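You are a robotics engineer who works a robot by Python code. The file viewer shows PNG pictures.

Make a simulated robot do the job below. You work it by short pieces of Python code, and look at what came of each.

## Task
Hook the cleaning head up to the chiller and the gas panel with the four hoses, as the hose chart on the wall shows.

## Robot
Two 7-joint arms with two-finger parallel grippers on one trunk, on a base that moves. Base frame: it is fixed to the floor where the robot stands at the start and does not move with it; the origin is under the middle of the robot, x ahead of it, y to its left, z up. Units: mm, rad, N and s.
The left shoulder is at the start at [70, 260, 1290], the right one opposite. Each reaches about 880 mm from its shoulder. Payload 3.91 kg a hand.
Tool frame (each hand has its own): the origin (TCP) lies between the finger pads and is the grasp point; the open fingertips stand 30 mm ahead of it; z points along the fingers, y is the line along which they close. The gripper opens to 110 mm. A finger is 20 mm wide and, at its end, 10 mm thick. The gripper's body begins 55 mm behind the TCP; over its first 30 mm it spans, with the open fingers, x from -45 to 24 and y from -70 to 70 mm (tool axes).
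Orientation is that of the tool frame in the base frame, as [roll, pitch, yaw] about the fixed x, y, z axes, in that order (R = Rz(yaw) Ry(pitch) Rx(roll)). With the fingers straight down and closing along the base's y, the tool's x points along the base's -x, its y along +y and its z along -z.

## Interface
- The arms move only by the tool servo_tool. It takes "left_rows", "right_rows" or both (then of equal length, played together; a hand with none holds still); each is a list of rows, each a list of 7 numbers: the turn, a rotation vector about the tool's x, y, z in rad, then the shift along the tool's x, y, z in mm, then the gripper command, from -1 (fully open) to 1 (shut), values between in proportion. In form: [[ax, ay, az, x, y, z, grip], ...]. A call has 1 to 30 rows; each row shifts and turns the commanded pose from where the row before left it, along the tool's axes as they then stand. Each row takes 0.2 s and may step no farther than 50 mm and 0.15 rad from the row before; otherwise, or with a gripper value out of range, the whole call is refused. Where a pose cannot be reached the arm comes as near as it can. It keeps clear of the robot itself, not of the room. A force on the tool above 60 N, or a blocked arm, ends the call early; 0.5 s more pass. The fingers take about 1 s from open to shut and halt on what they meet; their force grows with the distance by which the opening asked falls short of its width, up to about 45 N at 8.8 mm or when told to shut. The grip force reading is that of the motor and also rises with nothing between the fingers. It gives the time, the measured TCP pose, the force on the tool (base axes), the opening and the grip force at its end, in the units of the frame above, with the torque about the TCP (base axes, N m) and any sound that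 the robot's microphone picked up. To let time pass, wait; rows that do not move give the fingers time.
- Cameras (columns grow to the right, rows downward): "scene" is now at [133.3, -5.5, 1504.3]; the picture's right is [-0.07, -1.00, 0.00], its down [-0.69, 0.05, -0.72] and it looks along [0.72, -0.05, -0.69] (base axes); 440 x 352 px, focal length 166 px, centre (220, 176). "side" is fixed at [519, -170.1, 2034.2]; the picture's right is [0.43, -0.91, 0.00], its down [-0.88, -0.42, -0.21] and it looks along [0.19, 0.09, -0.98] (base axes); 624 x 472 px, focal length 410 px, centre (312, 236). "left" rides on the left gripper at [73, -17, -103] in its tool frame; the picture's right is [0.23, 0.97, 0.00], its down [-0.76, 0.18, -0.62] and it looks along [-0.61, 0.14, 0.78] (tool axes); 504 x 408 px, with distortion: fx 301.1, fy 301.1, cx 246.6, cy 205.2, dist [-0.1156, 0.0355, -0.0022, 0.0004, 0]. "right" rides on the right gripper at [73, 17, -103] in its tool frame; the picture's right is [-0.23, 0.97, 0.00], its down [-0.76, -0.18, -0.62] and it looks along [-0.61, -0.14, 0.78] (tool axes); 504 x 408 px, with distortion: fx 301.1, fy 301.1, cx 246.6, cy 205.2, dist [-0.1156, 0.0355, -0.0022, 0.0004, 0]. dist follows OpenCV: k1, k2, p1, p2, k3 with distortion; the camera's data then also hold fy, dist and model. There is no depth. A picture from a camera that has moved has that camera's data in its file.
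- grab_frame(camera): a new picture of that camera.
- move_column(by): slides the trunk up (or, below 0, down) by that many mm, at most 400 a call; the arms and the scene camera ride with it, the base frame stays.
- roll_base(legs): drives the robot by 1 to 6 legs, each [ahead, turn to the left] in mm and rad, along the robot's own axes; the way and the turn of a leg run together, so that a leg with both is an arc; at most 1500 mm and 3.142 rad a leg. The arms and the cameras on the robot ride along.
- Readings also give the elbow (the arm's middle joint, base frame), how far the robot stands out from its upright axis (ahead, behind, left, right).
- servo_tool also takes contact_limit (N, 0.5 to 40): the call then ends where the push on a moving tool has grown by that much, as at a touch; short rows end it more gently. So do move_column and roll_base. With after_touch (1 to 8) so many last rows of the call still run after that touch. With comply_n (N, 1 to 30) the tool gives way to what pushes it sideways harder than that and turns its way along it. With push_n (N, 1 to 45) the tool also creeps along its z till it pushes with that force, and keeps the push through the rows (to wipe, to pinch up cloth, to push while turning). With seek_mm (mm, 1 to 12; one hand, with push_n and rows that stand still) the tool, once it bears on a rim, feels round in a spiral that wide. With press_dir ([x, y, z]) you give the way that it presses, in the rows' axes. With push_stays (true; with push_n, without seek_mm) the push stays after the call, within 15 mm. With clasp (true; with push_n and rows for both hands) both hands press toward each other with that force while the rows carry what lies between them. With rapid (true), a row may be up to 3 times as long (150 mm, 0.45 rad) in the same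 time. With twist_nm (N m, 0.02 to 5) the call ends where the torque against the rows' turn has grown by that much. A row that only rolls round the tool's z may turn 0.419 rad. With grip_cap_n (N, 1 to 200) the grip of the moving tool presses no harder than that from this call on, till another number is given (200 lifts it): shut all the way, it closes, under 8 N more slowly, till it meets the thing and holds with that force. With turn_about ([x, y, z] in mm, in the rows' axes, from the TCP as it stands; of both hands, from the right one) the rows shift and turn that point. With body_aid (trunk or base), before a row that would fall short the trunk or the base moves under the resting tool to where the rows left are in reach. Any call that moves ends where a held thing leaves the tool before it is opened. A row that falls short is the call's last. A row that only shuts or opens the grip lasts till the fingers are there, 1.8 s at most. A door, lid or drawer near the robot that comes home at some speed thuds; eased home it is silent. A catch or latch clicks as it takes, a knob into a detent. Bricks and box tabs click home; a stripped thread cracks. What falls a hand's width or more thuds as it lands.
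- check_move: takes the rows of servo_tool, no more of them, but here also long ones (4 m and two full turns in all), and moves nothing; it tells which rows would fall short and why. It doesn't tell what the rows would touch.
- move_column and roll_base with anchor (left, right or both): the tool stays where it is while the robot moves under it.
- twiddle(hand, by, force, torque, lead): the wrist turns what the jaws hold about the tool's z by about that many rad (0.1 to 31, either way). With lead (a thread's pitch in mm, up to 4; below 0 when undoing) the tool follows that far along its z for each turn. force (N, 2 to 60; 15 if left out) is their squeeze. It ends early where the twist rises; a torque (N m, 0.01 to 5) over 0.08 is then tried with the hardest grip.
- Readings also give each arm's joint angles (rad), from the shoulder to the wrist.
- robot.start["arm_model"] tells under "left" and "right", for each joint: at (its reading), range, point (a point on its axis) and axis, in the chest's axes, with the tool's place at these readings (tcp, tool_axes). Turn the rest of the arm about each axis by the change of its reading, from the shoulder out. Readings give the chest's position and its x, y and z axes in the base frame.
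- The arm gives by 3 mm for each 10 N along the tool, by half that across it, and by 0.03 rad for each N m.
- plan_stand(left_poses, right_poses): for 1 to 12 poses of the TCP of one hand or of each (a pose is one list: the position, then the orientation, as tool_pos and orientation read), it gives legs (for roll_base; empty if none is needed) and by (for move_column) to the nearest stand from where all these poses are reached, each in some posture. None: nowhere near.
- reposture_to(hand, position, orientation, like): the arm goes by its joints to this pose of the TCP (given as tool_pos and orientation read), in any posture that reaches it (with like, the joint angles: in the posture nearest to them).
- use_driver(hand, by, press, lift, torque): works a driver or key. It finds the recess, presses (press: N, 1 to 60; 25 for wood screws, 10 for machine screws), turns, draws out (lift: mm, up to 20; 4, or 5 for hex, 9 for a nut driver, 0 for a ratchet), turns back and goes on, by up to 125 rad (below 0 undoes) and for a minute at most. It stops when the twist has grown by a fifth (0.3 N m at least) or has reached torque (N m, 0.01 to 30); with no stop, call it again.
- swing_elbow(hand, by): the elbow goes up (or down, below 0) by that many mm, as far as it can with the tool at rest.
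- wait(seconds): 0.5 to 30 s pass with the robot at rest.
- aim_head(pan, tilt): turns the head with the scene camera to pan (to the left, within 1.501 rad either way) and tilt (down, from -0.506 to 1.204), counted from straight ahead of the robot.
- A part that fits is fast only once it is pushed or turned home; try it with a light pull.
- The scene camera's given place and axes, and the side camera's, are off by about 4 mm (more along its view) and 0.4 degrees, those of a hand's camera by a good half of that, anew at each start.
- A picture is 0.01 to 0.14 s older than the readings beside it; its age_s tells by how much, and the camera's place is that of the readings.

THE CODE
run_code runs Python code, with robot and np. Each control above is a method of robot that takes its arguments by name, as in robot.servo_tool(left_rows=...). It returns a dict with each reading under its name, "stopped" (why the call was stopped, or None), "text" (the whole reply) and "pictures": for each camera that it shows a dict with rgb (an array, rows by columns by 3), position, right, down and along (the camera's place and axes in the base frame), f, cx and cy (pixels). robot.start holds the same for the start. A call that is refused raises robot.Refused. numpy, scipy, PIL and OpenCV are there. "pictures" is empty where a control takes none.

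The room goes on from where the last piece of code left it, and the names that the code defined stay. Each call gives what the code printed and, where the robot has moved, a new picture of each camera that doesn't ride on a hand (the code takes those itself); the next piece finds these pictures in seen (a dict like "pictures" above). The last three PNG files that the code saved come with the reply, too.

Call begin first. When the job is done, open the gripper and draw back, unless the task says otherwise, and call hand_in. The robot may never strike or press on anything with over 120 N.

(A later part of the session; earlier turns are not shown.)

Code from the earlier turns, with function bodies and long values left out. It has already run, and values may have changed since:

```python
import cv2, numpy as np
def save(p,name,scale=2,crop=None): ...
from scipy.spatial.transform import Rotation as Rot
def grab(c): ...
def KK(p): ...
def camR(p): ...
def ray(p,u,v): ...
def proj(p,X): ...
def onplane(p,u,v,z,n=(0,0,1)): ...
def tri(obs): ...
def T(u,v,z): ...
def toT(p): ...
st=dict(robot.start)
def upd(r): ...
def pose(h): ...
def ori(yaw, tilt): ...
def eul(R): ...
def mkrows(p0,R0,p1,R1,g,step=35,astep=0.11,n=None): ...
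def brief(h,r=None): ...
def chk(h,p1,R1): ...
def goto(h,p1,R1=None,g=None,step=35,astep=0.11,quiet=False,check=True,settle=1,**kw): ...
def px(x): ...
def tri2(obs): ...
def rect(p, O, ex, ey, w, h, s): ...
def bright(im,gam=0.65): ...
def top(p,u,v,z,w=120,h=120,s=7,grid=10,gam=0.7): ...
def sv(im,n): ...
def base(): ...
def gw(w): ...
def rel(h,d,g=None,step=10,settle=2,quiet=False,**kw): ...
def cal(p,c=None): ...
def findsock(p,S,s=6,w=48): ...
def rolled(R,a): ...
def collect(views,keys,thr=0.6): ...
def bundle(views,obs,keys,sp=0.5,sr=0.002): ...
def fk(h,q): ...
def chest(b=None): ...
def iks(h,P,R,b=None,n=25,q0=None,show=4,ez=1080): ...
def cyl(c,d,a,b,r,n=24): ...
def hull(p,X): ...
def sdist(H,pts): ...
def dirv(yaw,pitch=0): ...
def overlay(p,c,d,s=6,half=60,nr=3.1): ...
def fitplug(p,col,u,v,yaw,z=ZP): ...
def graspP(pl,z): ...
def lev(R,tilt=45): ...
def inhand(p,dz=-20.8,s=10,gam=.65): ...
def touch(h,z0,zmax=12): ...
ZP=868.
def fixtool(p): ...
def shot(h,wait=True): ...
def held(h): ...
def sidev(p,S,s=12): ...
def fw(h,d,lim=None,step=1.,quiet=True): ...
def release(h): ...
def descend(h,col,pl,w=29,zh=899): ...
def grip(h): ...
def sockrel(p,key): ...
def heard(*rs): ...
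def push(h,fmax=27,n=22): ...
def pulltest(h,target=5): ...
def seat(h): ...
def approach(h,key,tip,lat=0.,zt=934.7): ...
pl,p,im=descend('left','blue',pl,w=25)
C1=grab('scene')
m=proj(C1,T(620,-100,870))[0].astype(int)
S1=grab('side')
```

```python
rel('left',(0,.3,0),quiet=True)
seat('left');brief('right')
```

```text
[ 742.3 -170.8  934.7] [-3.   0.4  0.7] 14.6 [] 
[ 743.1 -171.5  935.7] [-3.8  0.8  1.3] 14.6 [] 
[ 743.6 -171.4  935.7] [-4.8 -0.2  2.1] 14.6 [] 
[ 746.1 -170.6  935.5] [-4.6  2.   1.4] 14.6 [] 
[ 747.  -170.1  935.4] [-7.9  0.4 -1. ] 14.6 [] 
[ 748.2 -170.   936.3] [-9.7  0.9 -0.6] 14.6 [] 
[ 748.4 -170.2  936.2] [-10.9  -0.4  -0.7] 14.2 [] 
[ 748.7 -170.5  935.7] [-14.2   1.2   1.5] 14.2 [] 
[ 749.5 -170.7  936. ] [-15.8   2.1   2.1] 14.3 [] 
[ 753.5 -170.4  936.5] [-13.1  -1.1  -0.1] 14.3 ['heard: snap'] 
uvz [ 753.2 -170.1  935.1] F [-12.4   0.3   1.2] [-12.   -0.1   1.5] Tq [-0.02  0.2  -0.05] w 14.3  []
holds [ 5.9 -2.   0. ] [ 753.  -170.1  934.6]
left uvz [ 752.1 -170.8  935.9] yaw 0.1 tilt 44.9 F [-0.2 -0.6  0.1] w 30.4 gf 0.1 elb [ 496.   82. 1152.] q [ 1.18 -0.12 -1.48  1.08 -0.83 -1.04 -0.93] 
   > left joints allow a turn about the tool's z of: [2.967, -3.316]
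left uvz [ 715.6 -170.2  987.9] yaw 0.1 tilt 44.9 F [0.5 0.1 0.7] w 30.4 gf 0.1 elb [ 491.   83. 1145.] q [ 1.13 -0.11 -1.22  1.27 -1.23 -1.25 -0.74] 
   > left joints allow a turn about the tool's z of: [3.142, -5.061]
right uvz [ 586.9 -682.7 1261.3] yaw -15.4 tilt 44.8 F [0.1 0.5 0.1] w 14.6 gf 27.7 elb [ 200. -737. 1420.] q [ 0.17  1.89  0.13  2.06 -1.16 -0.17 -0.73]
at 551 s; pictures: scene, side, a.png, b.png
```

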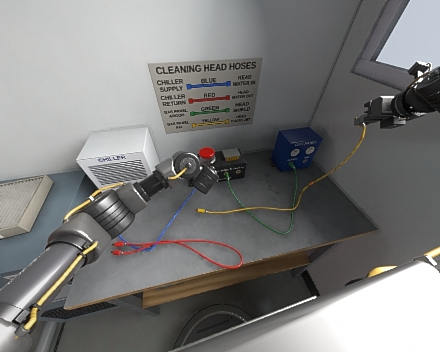

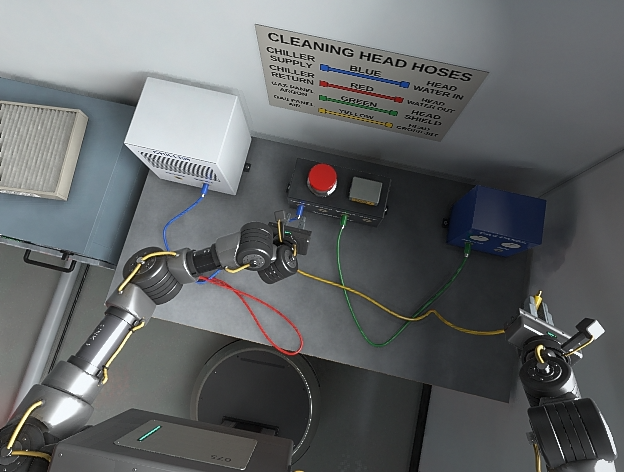

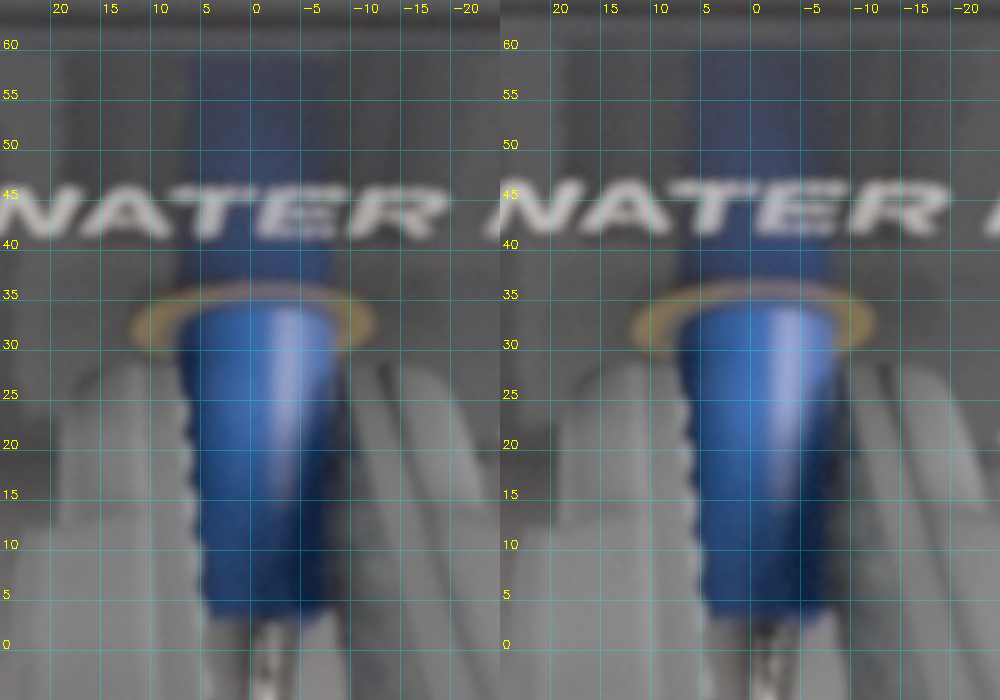

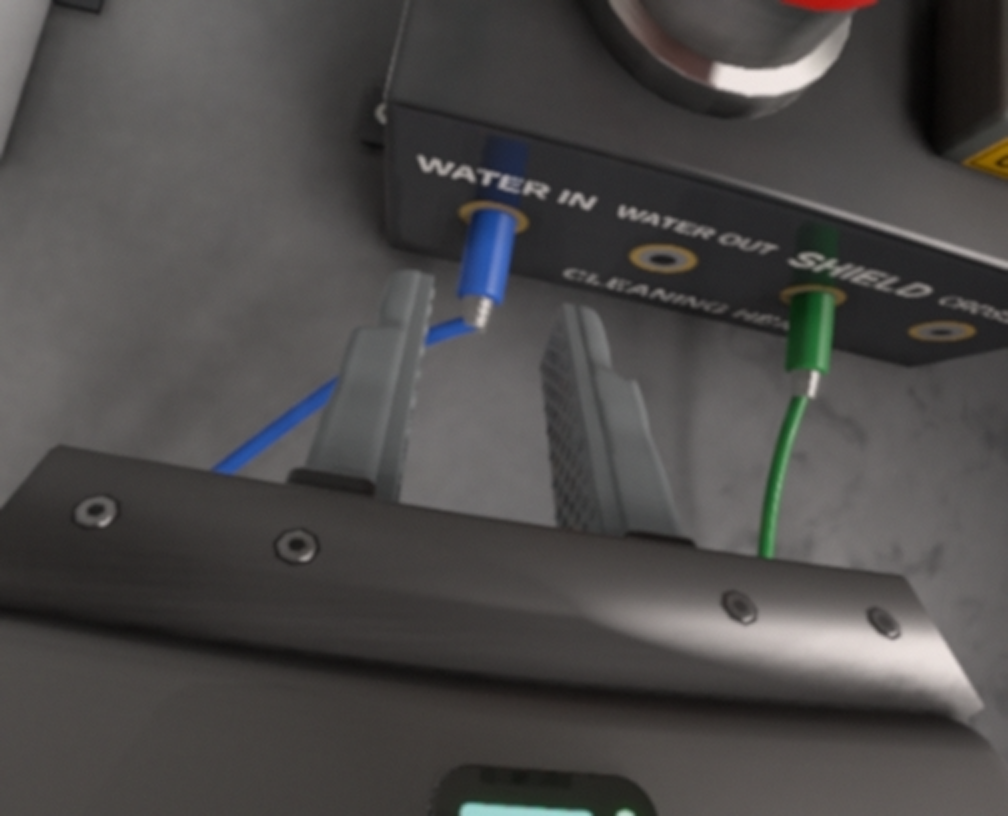

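```python
goto('left',T(650,0,1060),ori(-10,45),quiet=True)
goto('left',T(620,250,1130),ori(-15,45))
h='right'
def path(h,pts,step=10,seg=60):
    for P,yaw in pts:
        p0,R0=pose(h);p1=T(*P);R1=ori(yaw,45);n=int(np.ceil(np.linalg.norm(p1-p0)/seg));rv=Rot.from_matrix(R0.T@R1).as_rotvec()
        for i in range(1,n+1):
            r=goto(h,p0+(p1-p0)*i/n,R0@Rot.from_rotvec(rv*i/n).as_matrix(),step=step,astep=.05,quiet=True,settle=0);held(h)
            e=toT(st[h+'_elbow'])
            if r['stopped'] or e[1]<-752 or e[2]<1020: brief(h,r);raise RuntimeError('elbow or stop')
        brief(h)
path(h,[((560,-680,1130),-20),((570,-700,1010),-15),((660,-730,960),-5)])
S1=grab('side');sv(top(S1,620,-250,866,1200,520,1.2,50),'b.png');sv(inhand(shot(h),-20),'a.png')
```

```text
left uvz [ 621.5  247.9 1130.1] yaw -14.9 tilt 45.0 F [-0.5 -0.2 -0.1] w 30.4 gf 0.0 elb [ 300.  484. 1335.] q [ 1.87  1.18 -1.84  2.19 -0.88 -0.39 -0.98] 
   > left joints allow a turn about the tool's z of: [1.92, -4.014]
right uvz [ 560.8 -679.6 1130. ] yaw -19.6 tilt 44.7 F [-0.3  0.7  0.1] w 14.6 gf 27.2 elb [ 191. -749. 1359.] q [ 0.43  1.77 -0.46  2.21 -0.96 -0.49 -0.71] 
right uvz [ 563.7 -686.  1091.6] yaw -18.4 tilt 45.0 F [1.  0.8 0.3] w 14.6 gf 27.8 elb [ 189. -754. 1347.] q [ 0.43  1.76 -0.64  2.17 -0.75 -0.55 -0.84] 
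   > right joints allow a turn about the tool's z of: [3.84, -2.094]
Traceback (most recent call last):
  File "code60", line 13, in <module>
    path(h,[((560,-680,1130),-20),((570,-700,1010),-15),((660,-730,960),-5)])
    ~~~~^^^^^^^^^^^^^^^^^^^^^^^^^^^^^^^^^^^^^^^^^^^^^^^^^^^^^^^^^^^^^^^^^^^^^
  File "code60", line 11, in path
    if r['stopped'] or e[1]<-752 or e[2]<1020: brief(h,r);raise RuntimeError('elbow or stop')
                                                          ^^^^^^^^^^^^^^^^^^^^^^^^^^^^^^^^^^^
RuntimeError: elbow or stop
at 562 s; pictures: scene, side
```

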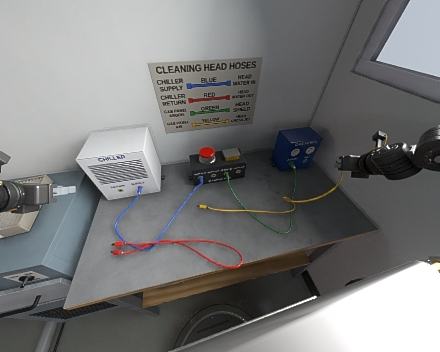

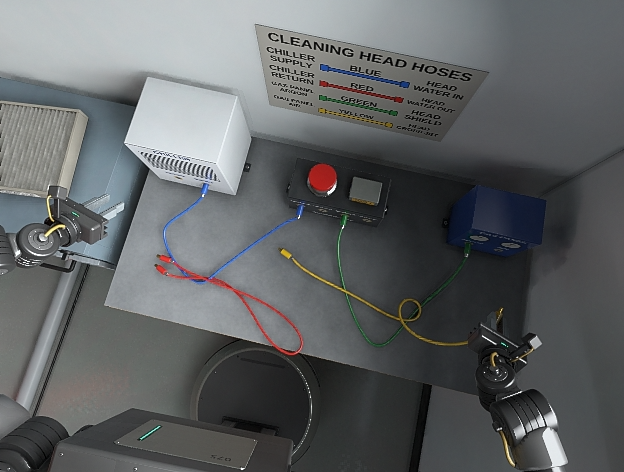

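```python
goto(h,T(640,-680,1080),ori(-15,45),step=8);held(h)
path(h,[((700,-715,1010),-6),((722,-738.7,960),0),((724,-738.7,934.3),0)],seg=40)
p=shot(h);print(sockrel(p,'air'));sv(inhand(p,-20),'a.png');save(p,'b.png')
```

```text
right uvz [ 638.9 -680.7 1080.3] yaw -14.9 tilt 44.9 F [ 0.   0.6 -0.2] w 14.6 gf 27.4 elb [ 249. -748. 1246.] q [ 0.54  1.43 -0.45  1.93 -1.03 -0.56 -1.06] 
   > right joints allow a turn about the tool's z of: [4.189, -1.92]
right uvz [ 700.7 -712.5 1011.4] yaw -5.7 tilt 45.4 F [-0.3 -0.  -0.3] w 14.6 gf 27.1 elb [ 278. -732. 1197.] q [ 0.53  1.27 -0.51  1.54 -0.78 -0.38 -1.57] 
right uvz [ 719.7 -740.3  959.9] yaw -0.1 tilt 44.6 F [ 0.3  0.6 -0.6] w 14.6 gf 27.2 elb [ 301. -714. 1169.] q [ 0.58  1.17 -0.56  1.25 -0.72 -0.19 -1.84] 
right uvz [ 725.  -736.5  934.1] yaw -0.1 tilt 45.2 F [0.2 0.4 0.1] w 14.6 gf 26.8 elb [ 303. -707. 1153.] q [ 0.56  1.13 -0.58  1.2  -0.65 -0.18 -1.89] 
(array([ 61.728,  -2.295, -22.181]), 0.6946699023246765)
at 573 s; pictures: scene, side, a.png, b.png
```

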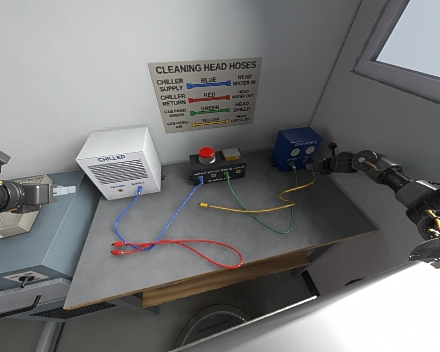

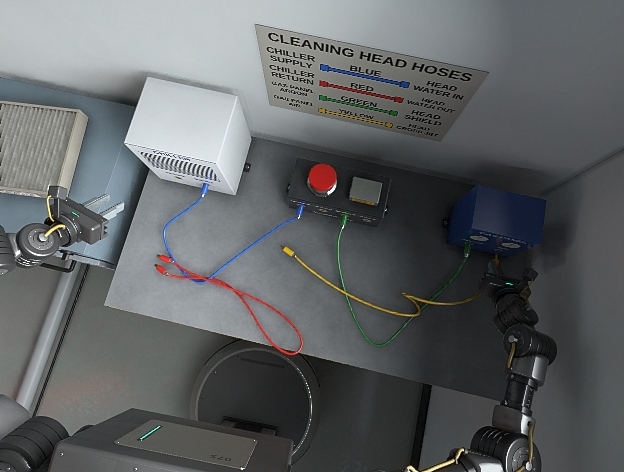

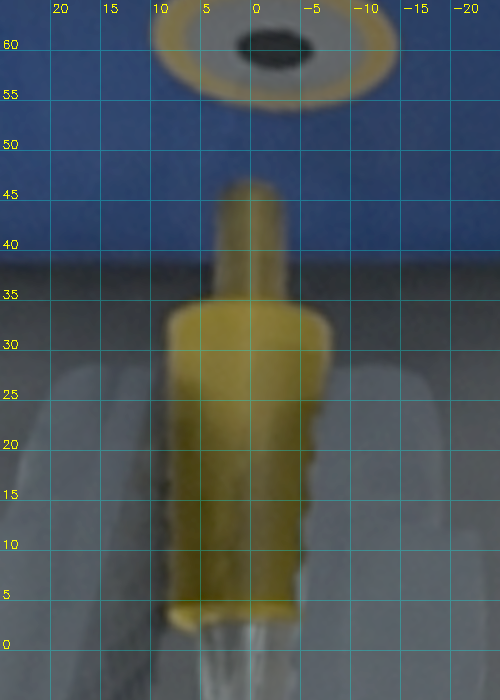

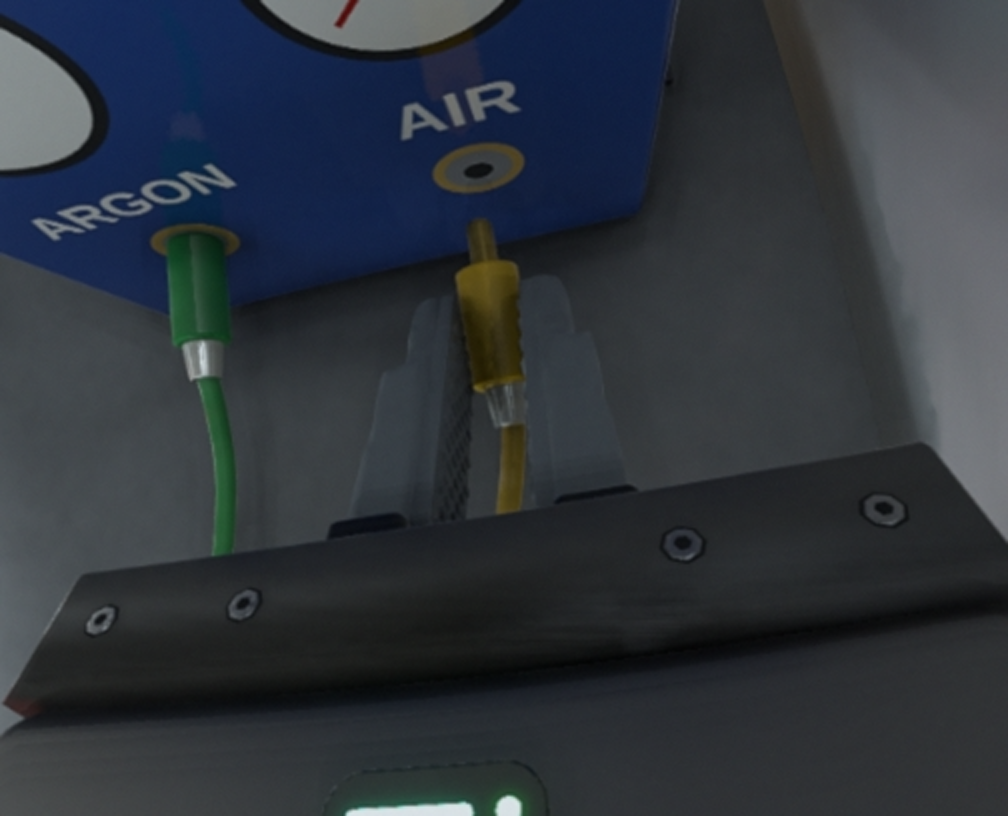

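```python
approach('right','air',47,lat=0.,zt=934.6)
```

```text
[ 61.7  -2.2 -22.3] 0.6968433260917664 934.2688631738988
[ 51.4   0.5 -22. ] 0.6773260831832886 933.1638211292591
[ 50.9   0.3 -23.6] 0.6560977697372437 935.3477122682419
uvz [ 741.6 -739.   935.4] F [-1.6  0.2  0. ] [-1.3  0.6  0.4] Tq [-0.    0.04  0.03] w 14.6  []
[ 741.774 -738.649  935.001] [ 741.575 -738.965  935.4  ]
at 580 s; pictures: scene, side, a.png
```

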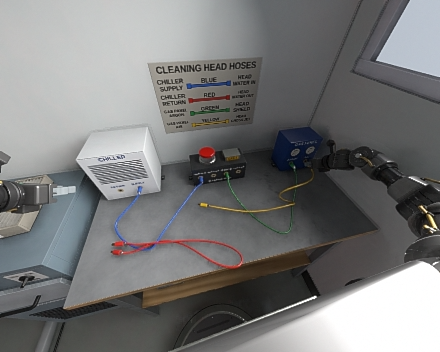

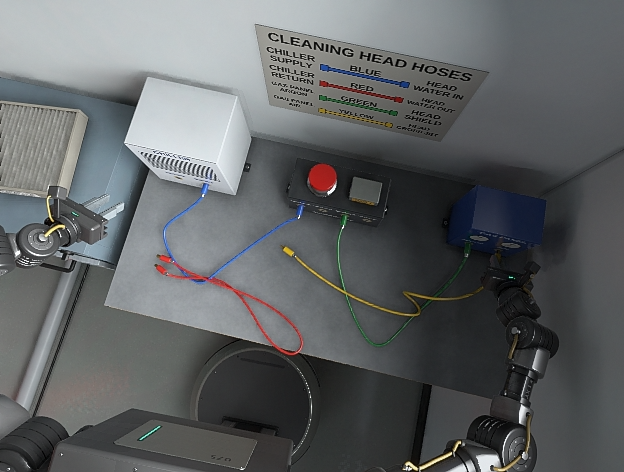

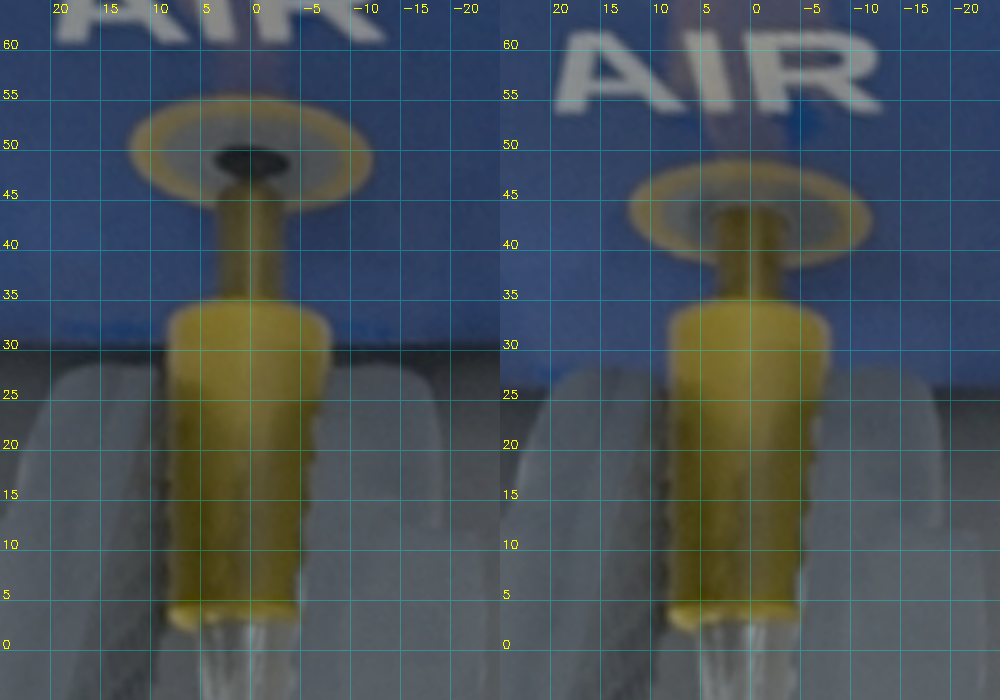

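```python
seat('right')
S1=grab('side');sv(top(S1,620,-250,866,1200,520,1.2,50),'c.png')
```

```text
[ 742.3 -739.6  935.2] [-3.5  1.7 -0.1] 14.6 [] 
[ 743.  -739.3  934.5] [-6.7  0.1  0.7] 14.6 [] 
[ 745.4 -740.2  936.6] [-3.2  1.8 -0.6] 14.6 [] 
[ 745.9 -740.1  936.6] [-6.8 -0.4  0.4] 14.6 [] 
[ 745.5 -739.2  935.2] [-8.6  0.9 -0.9] 14.6 [] 
[ 746.  -739.2  935.3] [-10.2   0.5   0. ] 14.6 [] 
[ 748.4 -739.3  936.7] [-13.8   0.8   1. ] 14.3 [] 
[ 747.5 -737.6  935.6] [-13.5  -2.2   0.4] 14.3 [] 
[ 752.  -739.9  934.4] [-11.3   1.3  -1. ] 14.3 ['heard: snap'] 
uvz [ 753.6 -739.3  935.8] F [-11.    1.4   0.9] [-11.3   1.3  -0.4] Tq [0.03 0.21 0.05] w 14.3  []
holds [ 5.6 -2.4 -0.8] [ 752.4 -738.3  935.3]
right uvz [ 752.2 -738.3  935.6] yaw -0.2 tilt 45.3 F [ 0.2 -1.2 -0.3] w 30.2 gf 0.0 elb [ 332. -692. 1149.] q [ 0.68  1.06 -0.63  1.06 -0.68 -0.17 -1.96] 
   > right joints allow a turn about the tool's z of: [6.283, -1.222]
right uvz [ 713.3 -737.6  988.1] yaw -0.2 tilt 45.3 F [-1.1 -0.3 -0.3] w 30.2 gf 0.1 elb [ 290. -725. 1186.] q [ 0.58  1.23 -0.56  1.34 -0.74 -0.21 -1.78] 
   > right joints allow a turn about the tool's z of: [6.283, -1.396]
at 612 s; pictures: scene, side, a.png, b.png, c.png
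```

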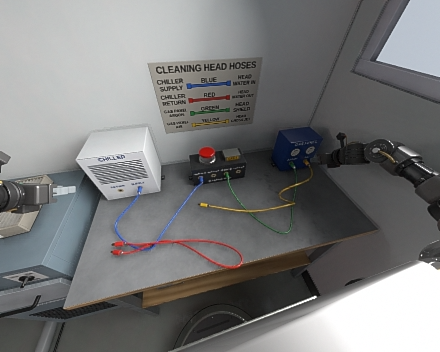

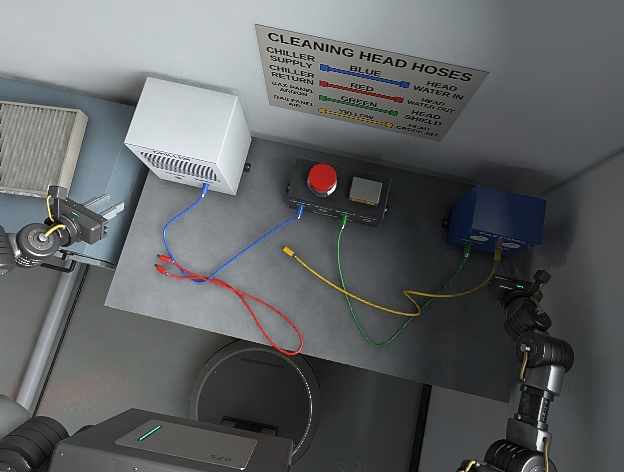

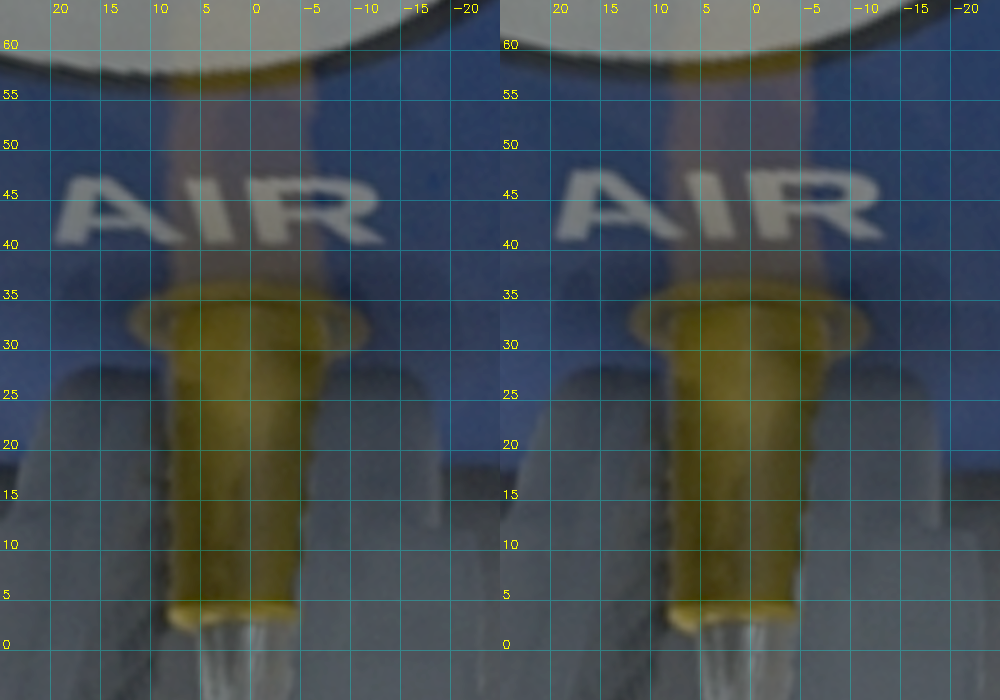

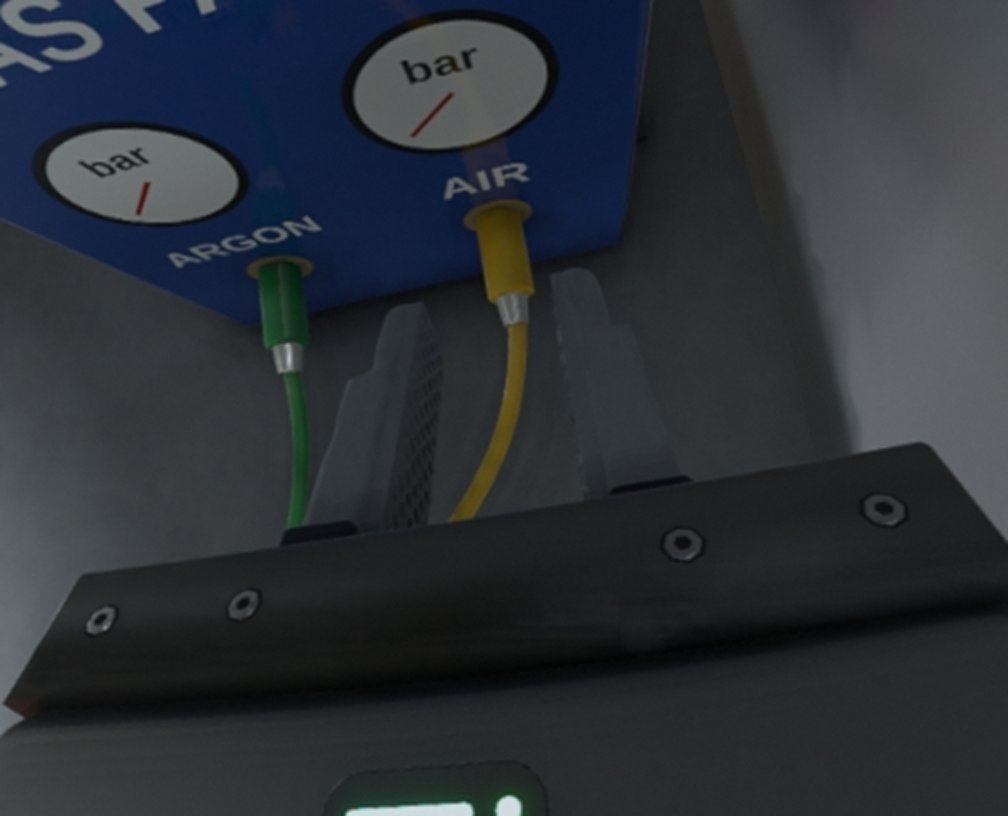

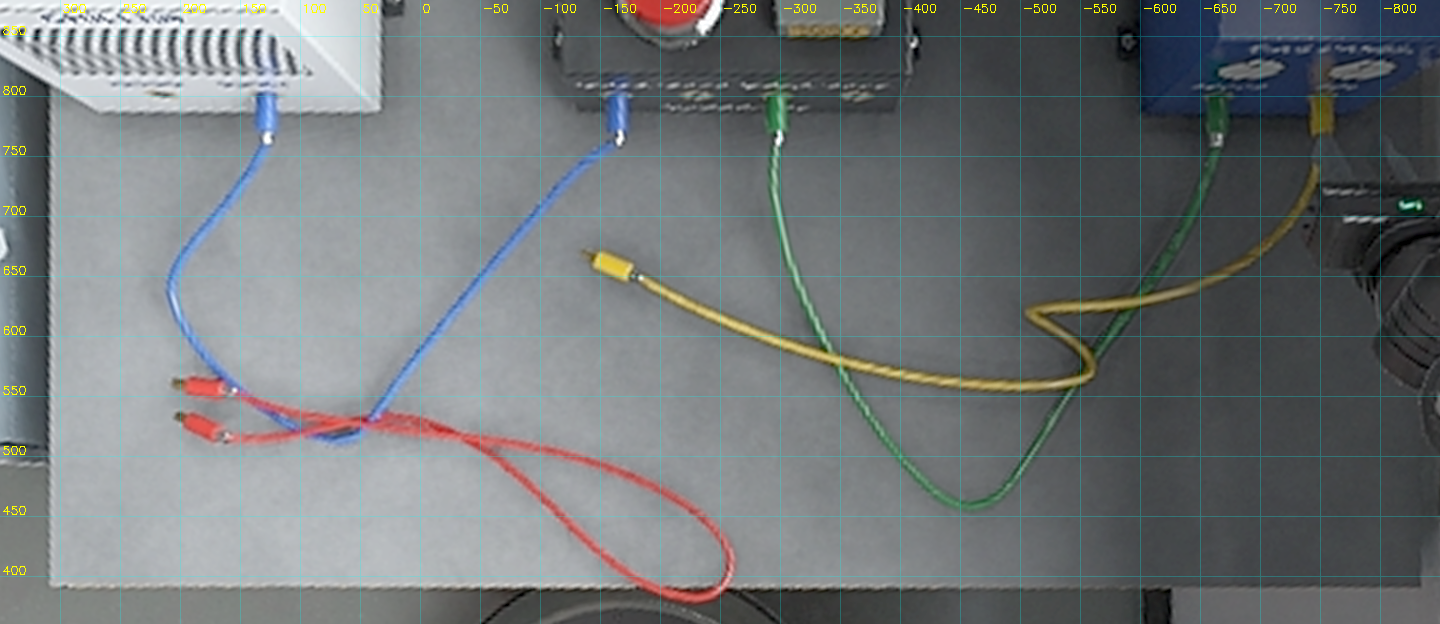

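```python
goto(h,T(700,-640,1050),ori(0,45),step=20)
r=upd(robot.swing_elbow(hand='right',by=60));brief('right',r)
goto(h,T(670,-380,1040),ori(25,45),step=25)
goto(h,T(650,-182,945),ori(64,45),step=25,astep=.07,settle=2)
P1=shot('right');pl,im=fitplug(P1,'yellow',658,-164,64,z=ZP);print(pl);sv(im,'a.png');save(P1,'b.png')
```

```text
right uvz [ 699.6 -639.5 1050.3] yaw 0.2 tilt 44.8 F [ 0.4  0.  -0.1] w 30.2 gf 0.0 elb [ 294. -727. 1203.] q [ 0.66  1.24 -0.53  1.73 -0.97 -0.45 -1.44] 
   > right joints allow a turn about the tool's z of: [4.712, -1.571]
right uvz [ 698.7 -641.  1050. ] yaw 0.2 tilt 44.7 F [0.9 0.8 0.2] w 30.2 gf 0.0 elb [ 296. -735. 1256.] q [ 1.09  1.34 -1.17  1.74 -0.76 -0.37 -1.35] 
right uvz [ 671.2 -378.6 1043.3] yaw 24.6 tilt 45.2 F [-0.4 -0.3  0.2] w 30.2 gf 0.1 elb [ 397. -675. 1209.] q [ 1.16  1.01 -1.19  2.09 -0.96 -0.59 -1.2 ] 
   > right joints allow a turn about the tool's z of: [4.189, -1.745]
right uvz [ 649.8 -184.1  945.4] yaw 64.5 tilt 44.9 F [-0.9 -0.1  0.1] w 30.2 gf 0.1 elb [ 463. -565. 1133.] q [ 1.04  0.64 -1.31  1.78 -0.76 -0.3  -1.86] 
   > right joints allow a turn about the tool's z of: [5.061, -1.222]
[ 655.453 -164.124   66.994]
at 621 s; pictures: scene, side, a.png, b.png
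```

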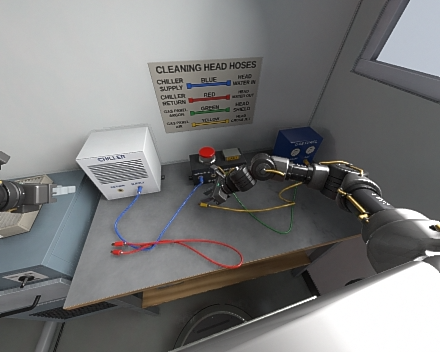

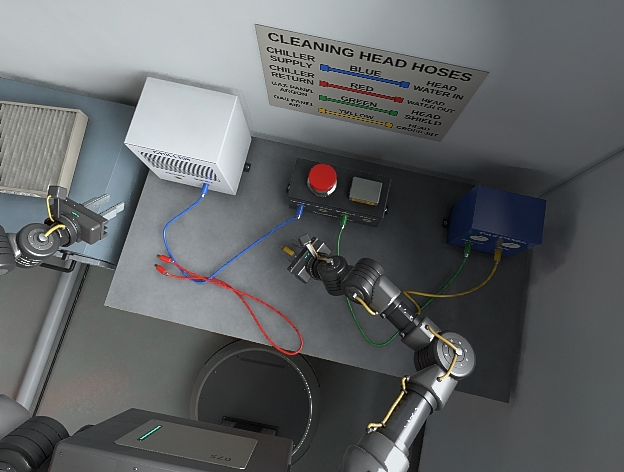

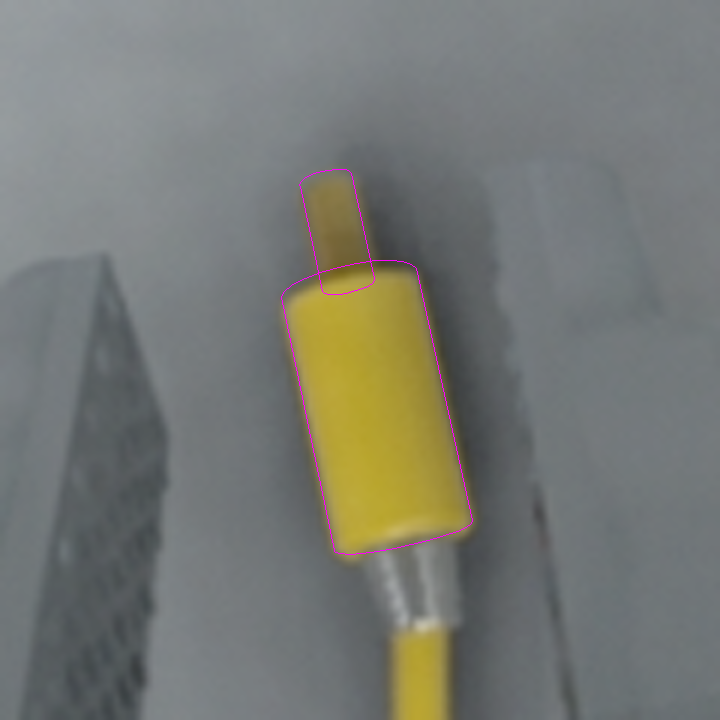

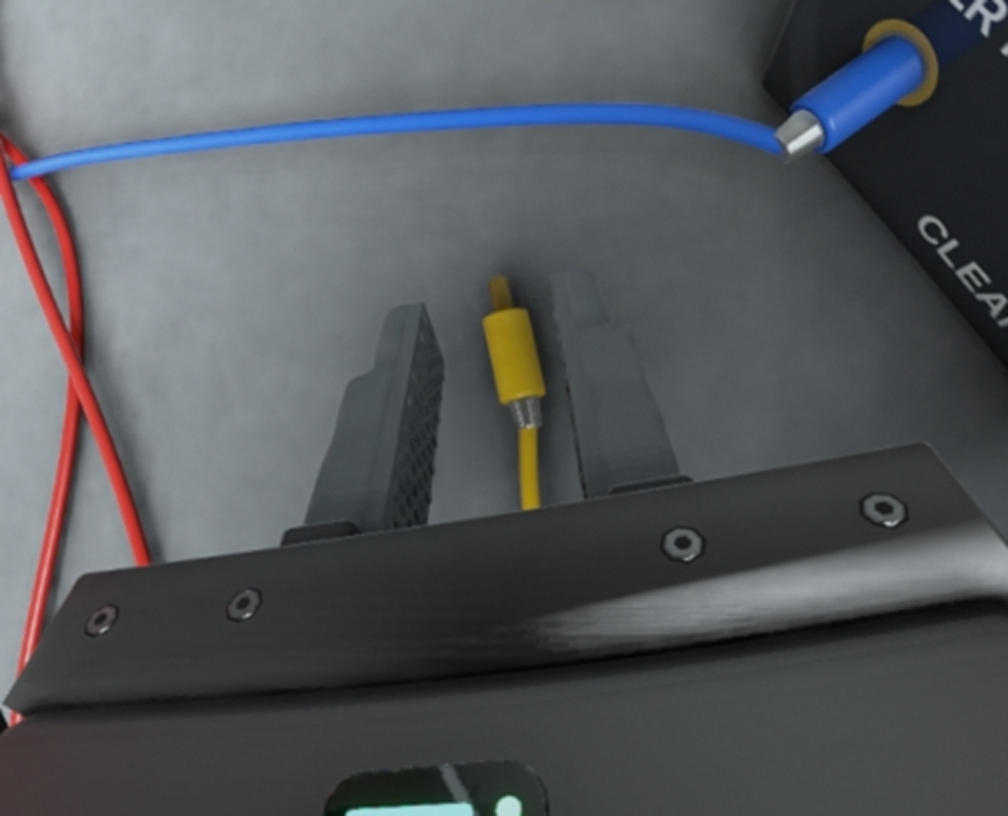

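```python
pl,p,im=descend('right','yellow',pl,w=28)
sv(grip('right'),'b.png')
path(h,[((655,-200,990),60),((700,-320,1000),20),((722,-363,975),0),((724,-363,934.5),0)],step=9,seg=120)
p=shot(h);print(sockrel(p,'cj'));sv(inhand(p,-20),'a.png');save(p,'c.png')
```

```text
plug [ 656.9 -164.1   67.6] off [-0.  -1.1  0. ]
plug [ 656.4 -163.3   67.6] off [0.  0.7 0. ]
right uvz [ 649.7 -181.3  897.8] yaw 67.3 tilt 44.7 F [0.1 0.3 0.2] w 28.3 gf 0.1 elb [ 457. -556. 1115.] q [ 0.98  0.6  -1.34  1.67 -0.68 -0.25 -2.02] 
touch at 889.0 True
dz -20.44176268516901 14.5 14.6 [0.0, -0.6, 1.2]
right uvz [ 650.5 -182.8  908.7] yaw 67.3 tilt 44.8 F [ 0.1 -0.1 -0.3] w 14.6 gf 25.7 elb [ 461. -559. 1122.] q [ 0.99  0.61 -1.33  1.69 -0.7  -0.26 -1.99] 
right uvz [ 653.5 -199.   989.7] yaw 60.0 tilt 44.8 F [-0.3  0.2  0.2] w 14.6 gf 25.8 elb [ 466. -576. 1158.] q [ 1.11  0.67 -1.26  1.88 -0.86 -0.36 -1.7 ] 
right uvz [ 699.1 -318.1 1001.5] yaw 19.9 tilt 45.0 F [-0.2 -0.4  0.3] w 14.6 gf 26.0 elb [ 444. -618. 1172.] q [ 1.1   0.8  -1.22  1.96 -0.96 -0.78 -1.15] 
right uvz [ 721.2 -365.3  974.9] yaw -0.2 tilt 45.0 F [ 0.9 -0.3 -0.3] w 14.6 gf 25.7 elb [ 452. -601. 1159.] q [ 1.07  0.75 -1.22  1.85 -1.06 -0.99 -0.87] 
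right uvz [ 725.  -361.7  934.9] yaw 0.3 tilt 45.0 F [ 0.1  0.2 -0.9] w 14.6 gf 26.5 elb [ 442. -606. 1140.] q [ 1.01  0.75 -1.28  1.79 -0.8  -0.99 -1.08] 
(array([ 60.354,  -0.564, -20.959]), 0.79386305809021)
at 647 s; pictures: scene, side, b.png, a.png, c.png
```

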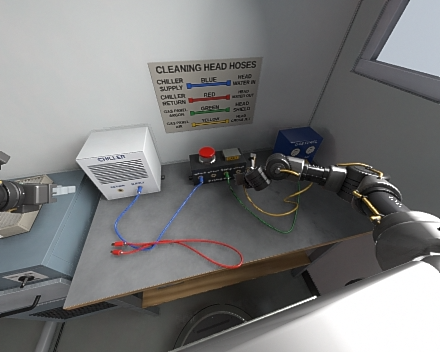

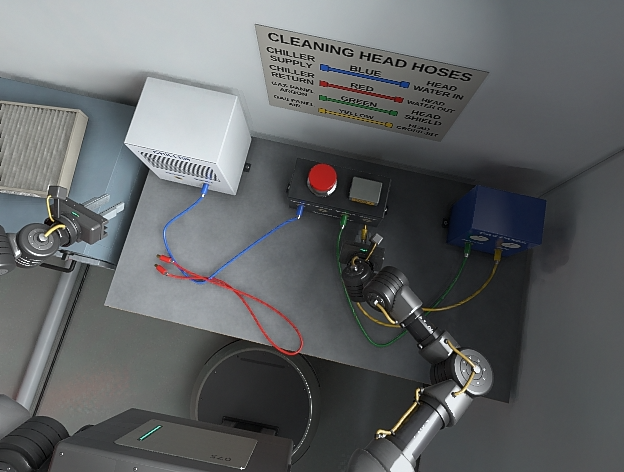

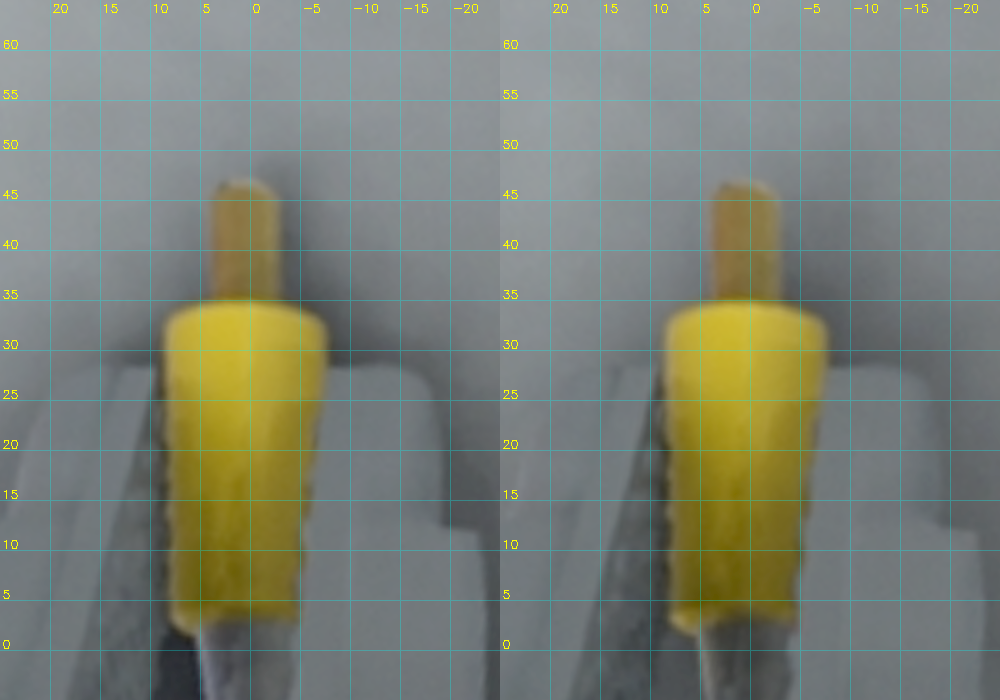

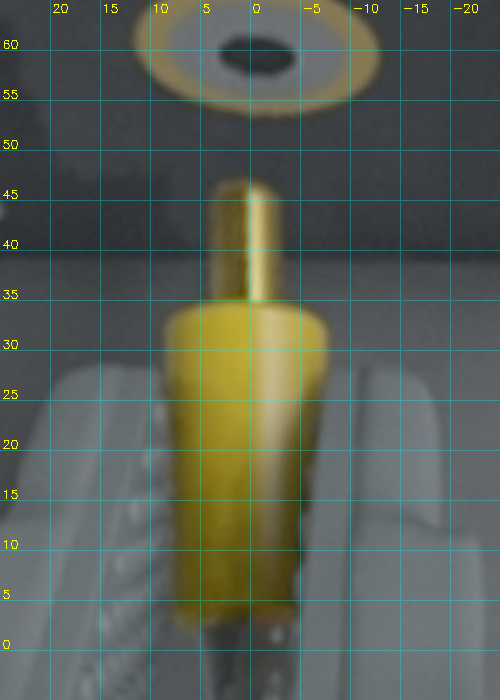

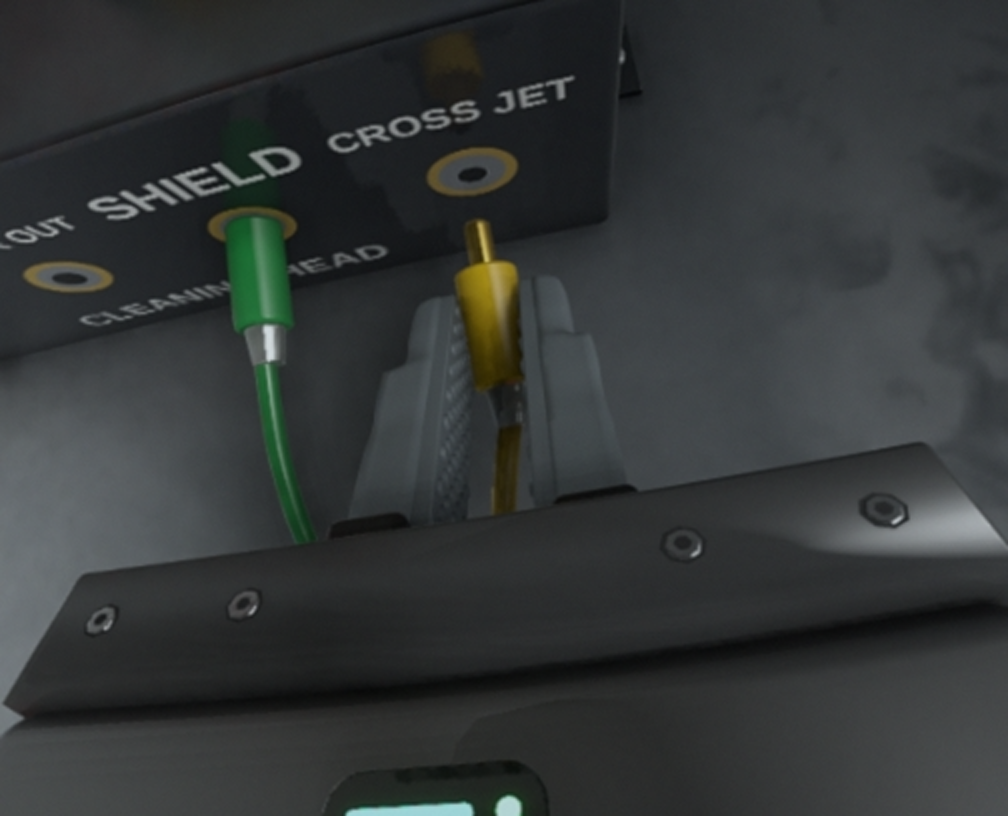

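```python
approach('right','cj',47,lat=0.5,zt=934.6)
```

```text
[ 60.4  -0.5 -21.1] 0.7938872575759888 935.24828342758
[ 50.1  -1.4 -17. ] 0.759602427482605 933.459099838698
[ 50.8   0.7 -20.1] 0.7378178834915161 935.4595224719064
uvz [ 741.1 -363.3  935.5] F [-0.1  0.  -0.1] [ 0.3 -1.2 -0.9] Tq [0.01 0.04 0.  ] w 14.6  []
[ 740.868 -363.306  934.799] [ 741.218 -363.754  935.2  ]
at 655 s; pictures: scene, side, a.png
```

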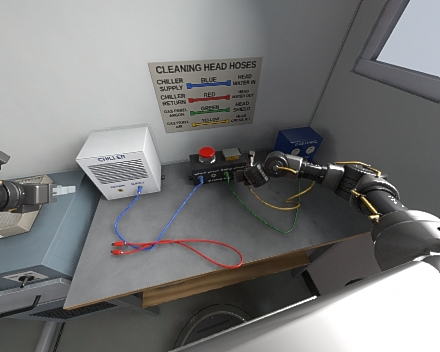

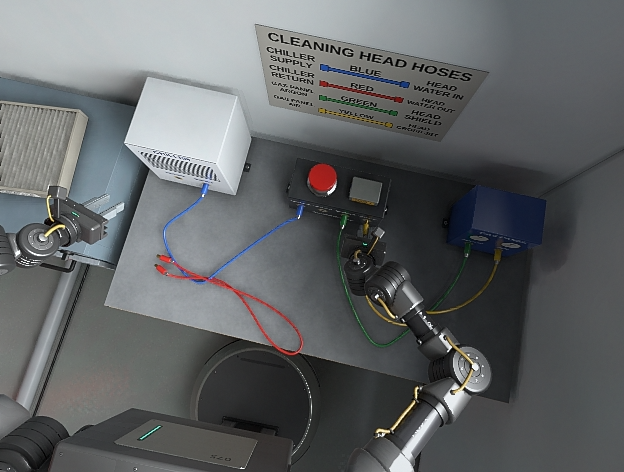

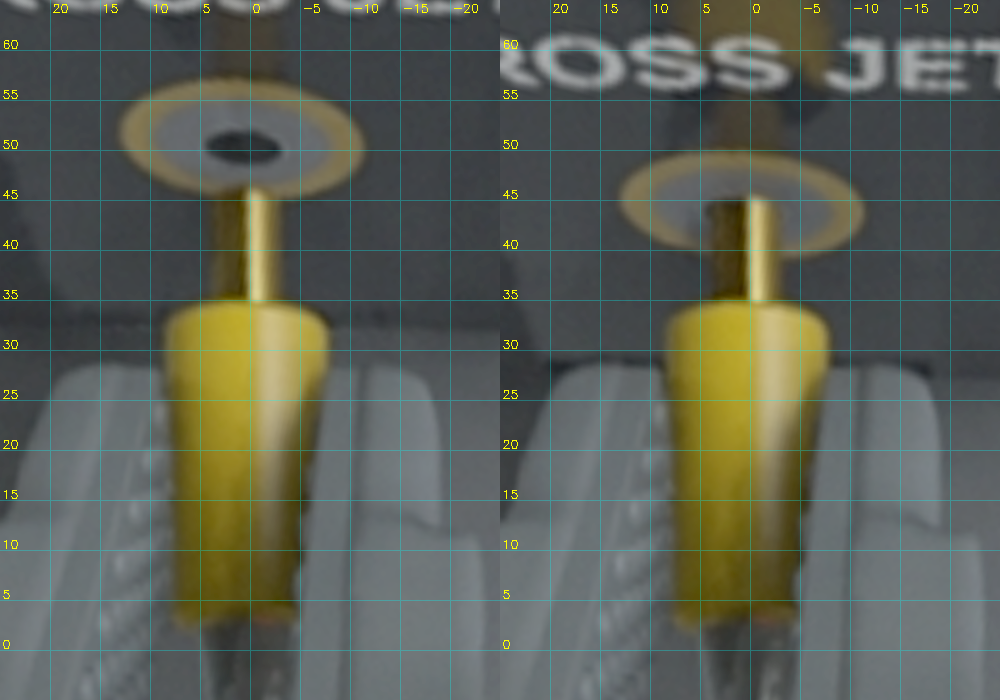

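```python
ok=seat('right')
cu,cv_,cz=toT(chest()[0])
for b in [(cu,cv_,15,cz),(cu,cv_,28,cz)]:
    print(b)
    for nm,P,R in [('r1',(556,160,889),ori(88,45)),('r2',(516,158,889),ori(65,45)),('wout',(752,-235,935),ori(0,45)),('ret',(752,194,935),ori(0,45))]:
        print(nm);iks('right',T(*P),R,b=b,n=5,show=2,ez=1150)
```

```text
[ 741.8 -364.4  935.4] [-1.1  0.6  0.1] 14.6 [] 
[ 742.6 -364.1  934. ] [-4.   1.3  0.1] 14.6 [] 
[ 742.7 -364.8  934.9] [-5.3  0.6  0.1] 14.6 [] 
[ 747.1 -363.7  934.6] [-3.2  1.5  0.3] 14.6 [] 
[ 745.9 -363.4  936.6] [-6.3  1.2  0.9] 14.6 [] 
[ 746.3 -363.5  936.7] [-7.9  2.1 -0.4] 14.6 [] 
[ 748.5 -364.   934.8] [-11.2   0.4   0.3] 14.6 [] 
[ 748.9 -363.9  934.8] [-13.5   0.   -0.1] 14.2 [] 
[ 749.7 -363.4  936.7] [-16.4   0.4   0.8] 14.2 [] 
[ 751.8 -364.4  936.1] [-11.2   0.6   0.2] 14.2 ['heard: snap'] 
uvz [ 752.9 -363.1  936.5] F [-12.1   1.7   0.5] [-12.4   1.4   1.3] Tq [0.06 0.22 0.04] w 14.2  []
holds [8.9 0.2 0.3] [ 752.6 -363.7  936.3]
right uvz [ 752.8 -363.5  936.1] yaw 0.3 tilt 45.2 F [ 0.   0.1 -0.1] w 29.9 gf 0.0 elb [ 450. -596. 1147.] q [ 1.04  0.73 -1.31  1.69 -0.73 -0.93 -1.14] 
   > right joints allow a turn about the tool's z of: [5.76, -2.618]
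right uvz [ 714.6 -363.5  986.2] yaw 0.1 tilt 44.9 F [-0.  -0.2 -0.5] w 29.9 gf 0.0 elb [ 454. -600. 1165.] q [ 1.1   0.75 -1.22  1.9  -1.15 -0.98 -0.78] 
   > right joints allow a turn about the tool's z of: [4.014, -2.443]
(np.float64(90.60308000673702), np.float64(-123.1275838035199), 15, np.float64(1291.0))
r1
   m 0.45 [ 1.16  0.05 -1.71  1.36 -0.5  -0.27 -1.82] elb [ 557. -256. 1136.]
r2
   m 0.38 [ 1.19 -0.03 -1.86  1.57 -0.46 -0.77 -1.33] elb [ 551. -228. 1144.]
   m 0.00 [ 0.12 -0.4  -0.55  1.58  0.04 -1.15  2.73] elb [ 248. -182.  955.]
wout
   m 0.33 [ 1.1   0.68 -1.38  1.78 -1.13 -1.11 -0.54] elb [ 554. -489. 1155.]
   m 0.00 [ 0.43 -0.4   0.22  1.79  1.06 -1.03  1.96] elb [ 358. -174.  985.]
ret
   none
(np.float64(90.60308000673702), np.float64(-123.1275838035199), 28, np.float64(1291.0))
r1
   m 0.74 [ 1.17  0.34 -1.74  1.62 -0.43 -0.42 -1.72] elb [ 616. -248. 1142.]
r2
   m 0.61 [ 1.2   0.21 -1.86  1.77 -0.46 -0.93 -1.21] elb [ 605. -202. 1146.]
   m 0.00 [ 0.03 -0.4  -0.36  1.78  0.24 -1.19  2.49] elb [ 234. -163.  948.]
wout
   m 0.22 [ 1.12  0.96 -1.48  1.99 -1.25 -1.13 -0.21] elb [ 605. -476. 1188.]
   m 0.10 [ 0.25  0.5  -0.51  1.99  1.28 -1.46  2.9 ] elb [ 451. -418.  970.]
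ret
   m 0.25 [ 1.12 -0.15 -1.19  0.7  -0.59 -1.26 -1.12] elb [ 533.  -86. 1142.]
at 690 s; pictures: scene, side, a.png, b.png
```

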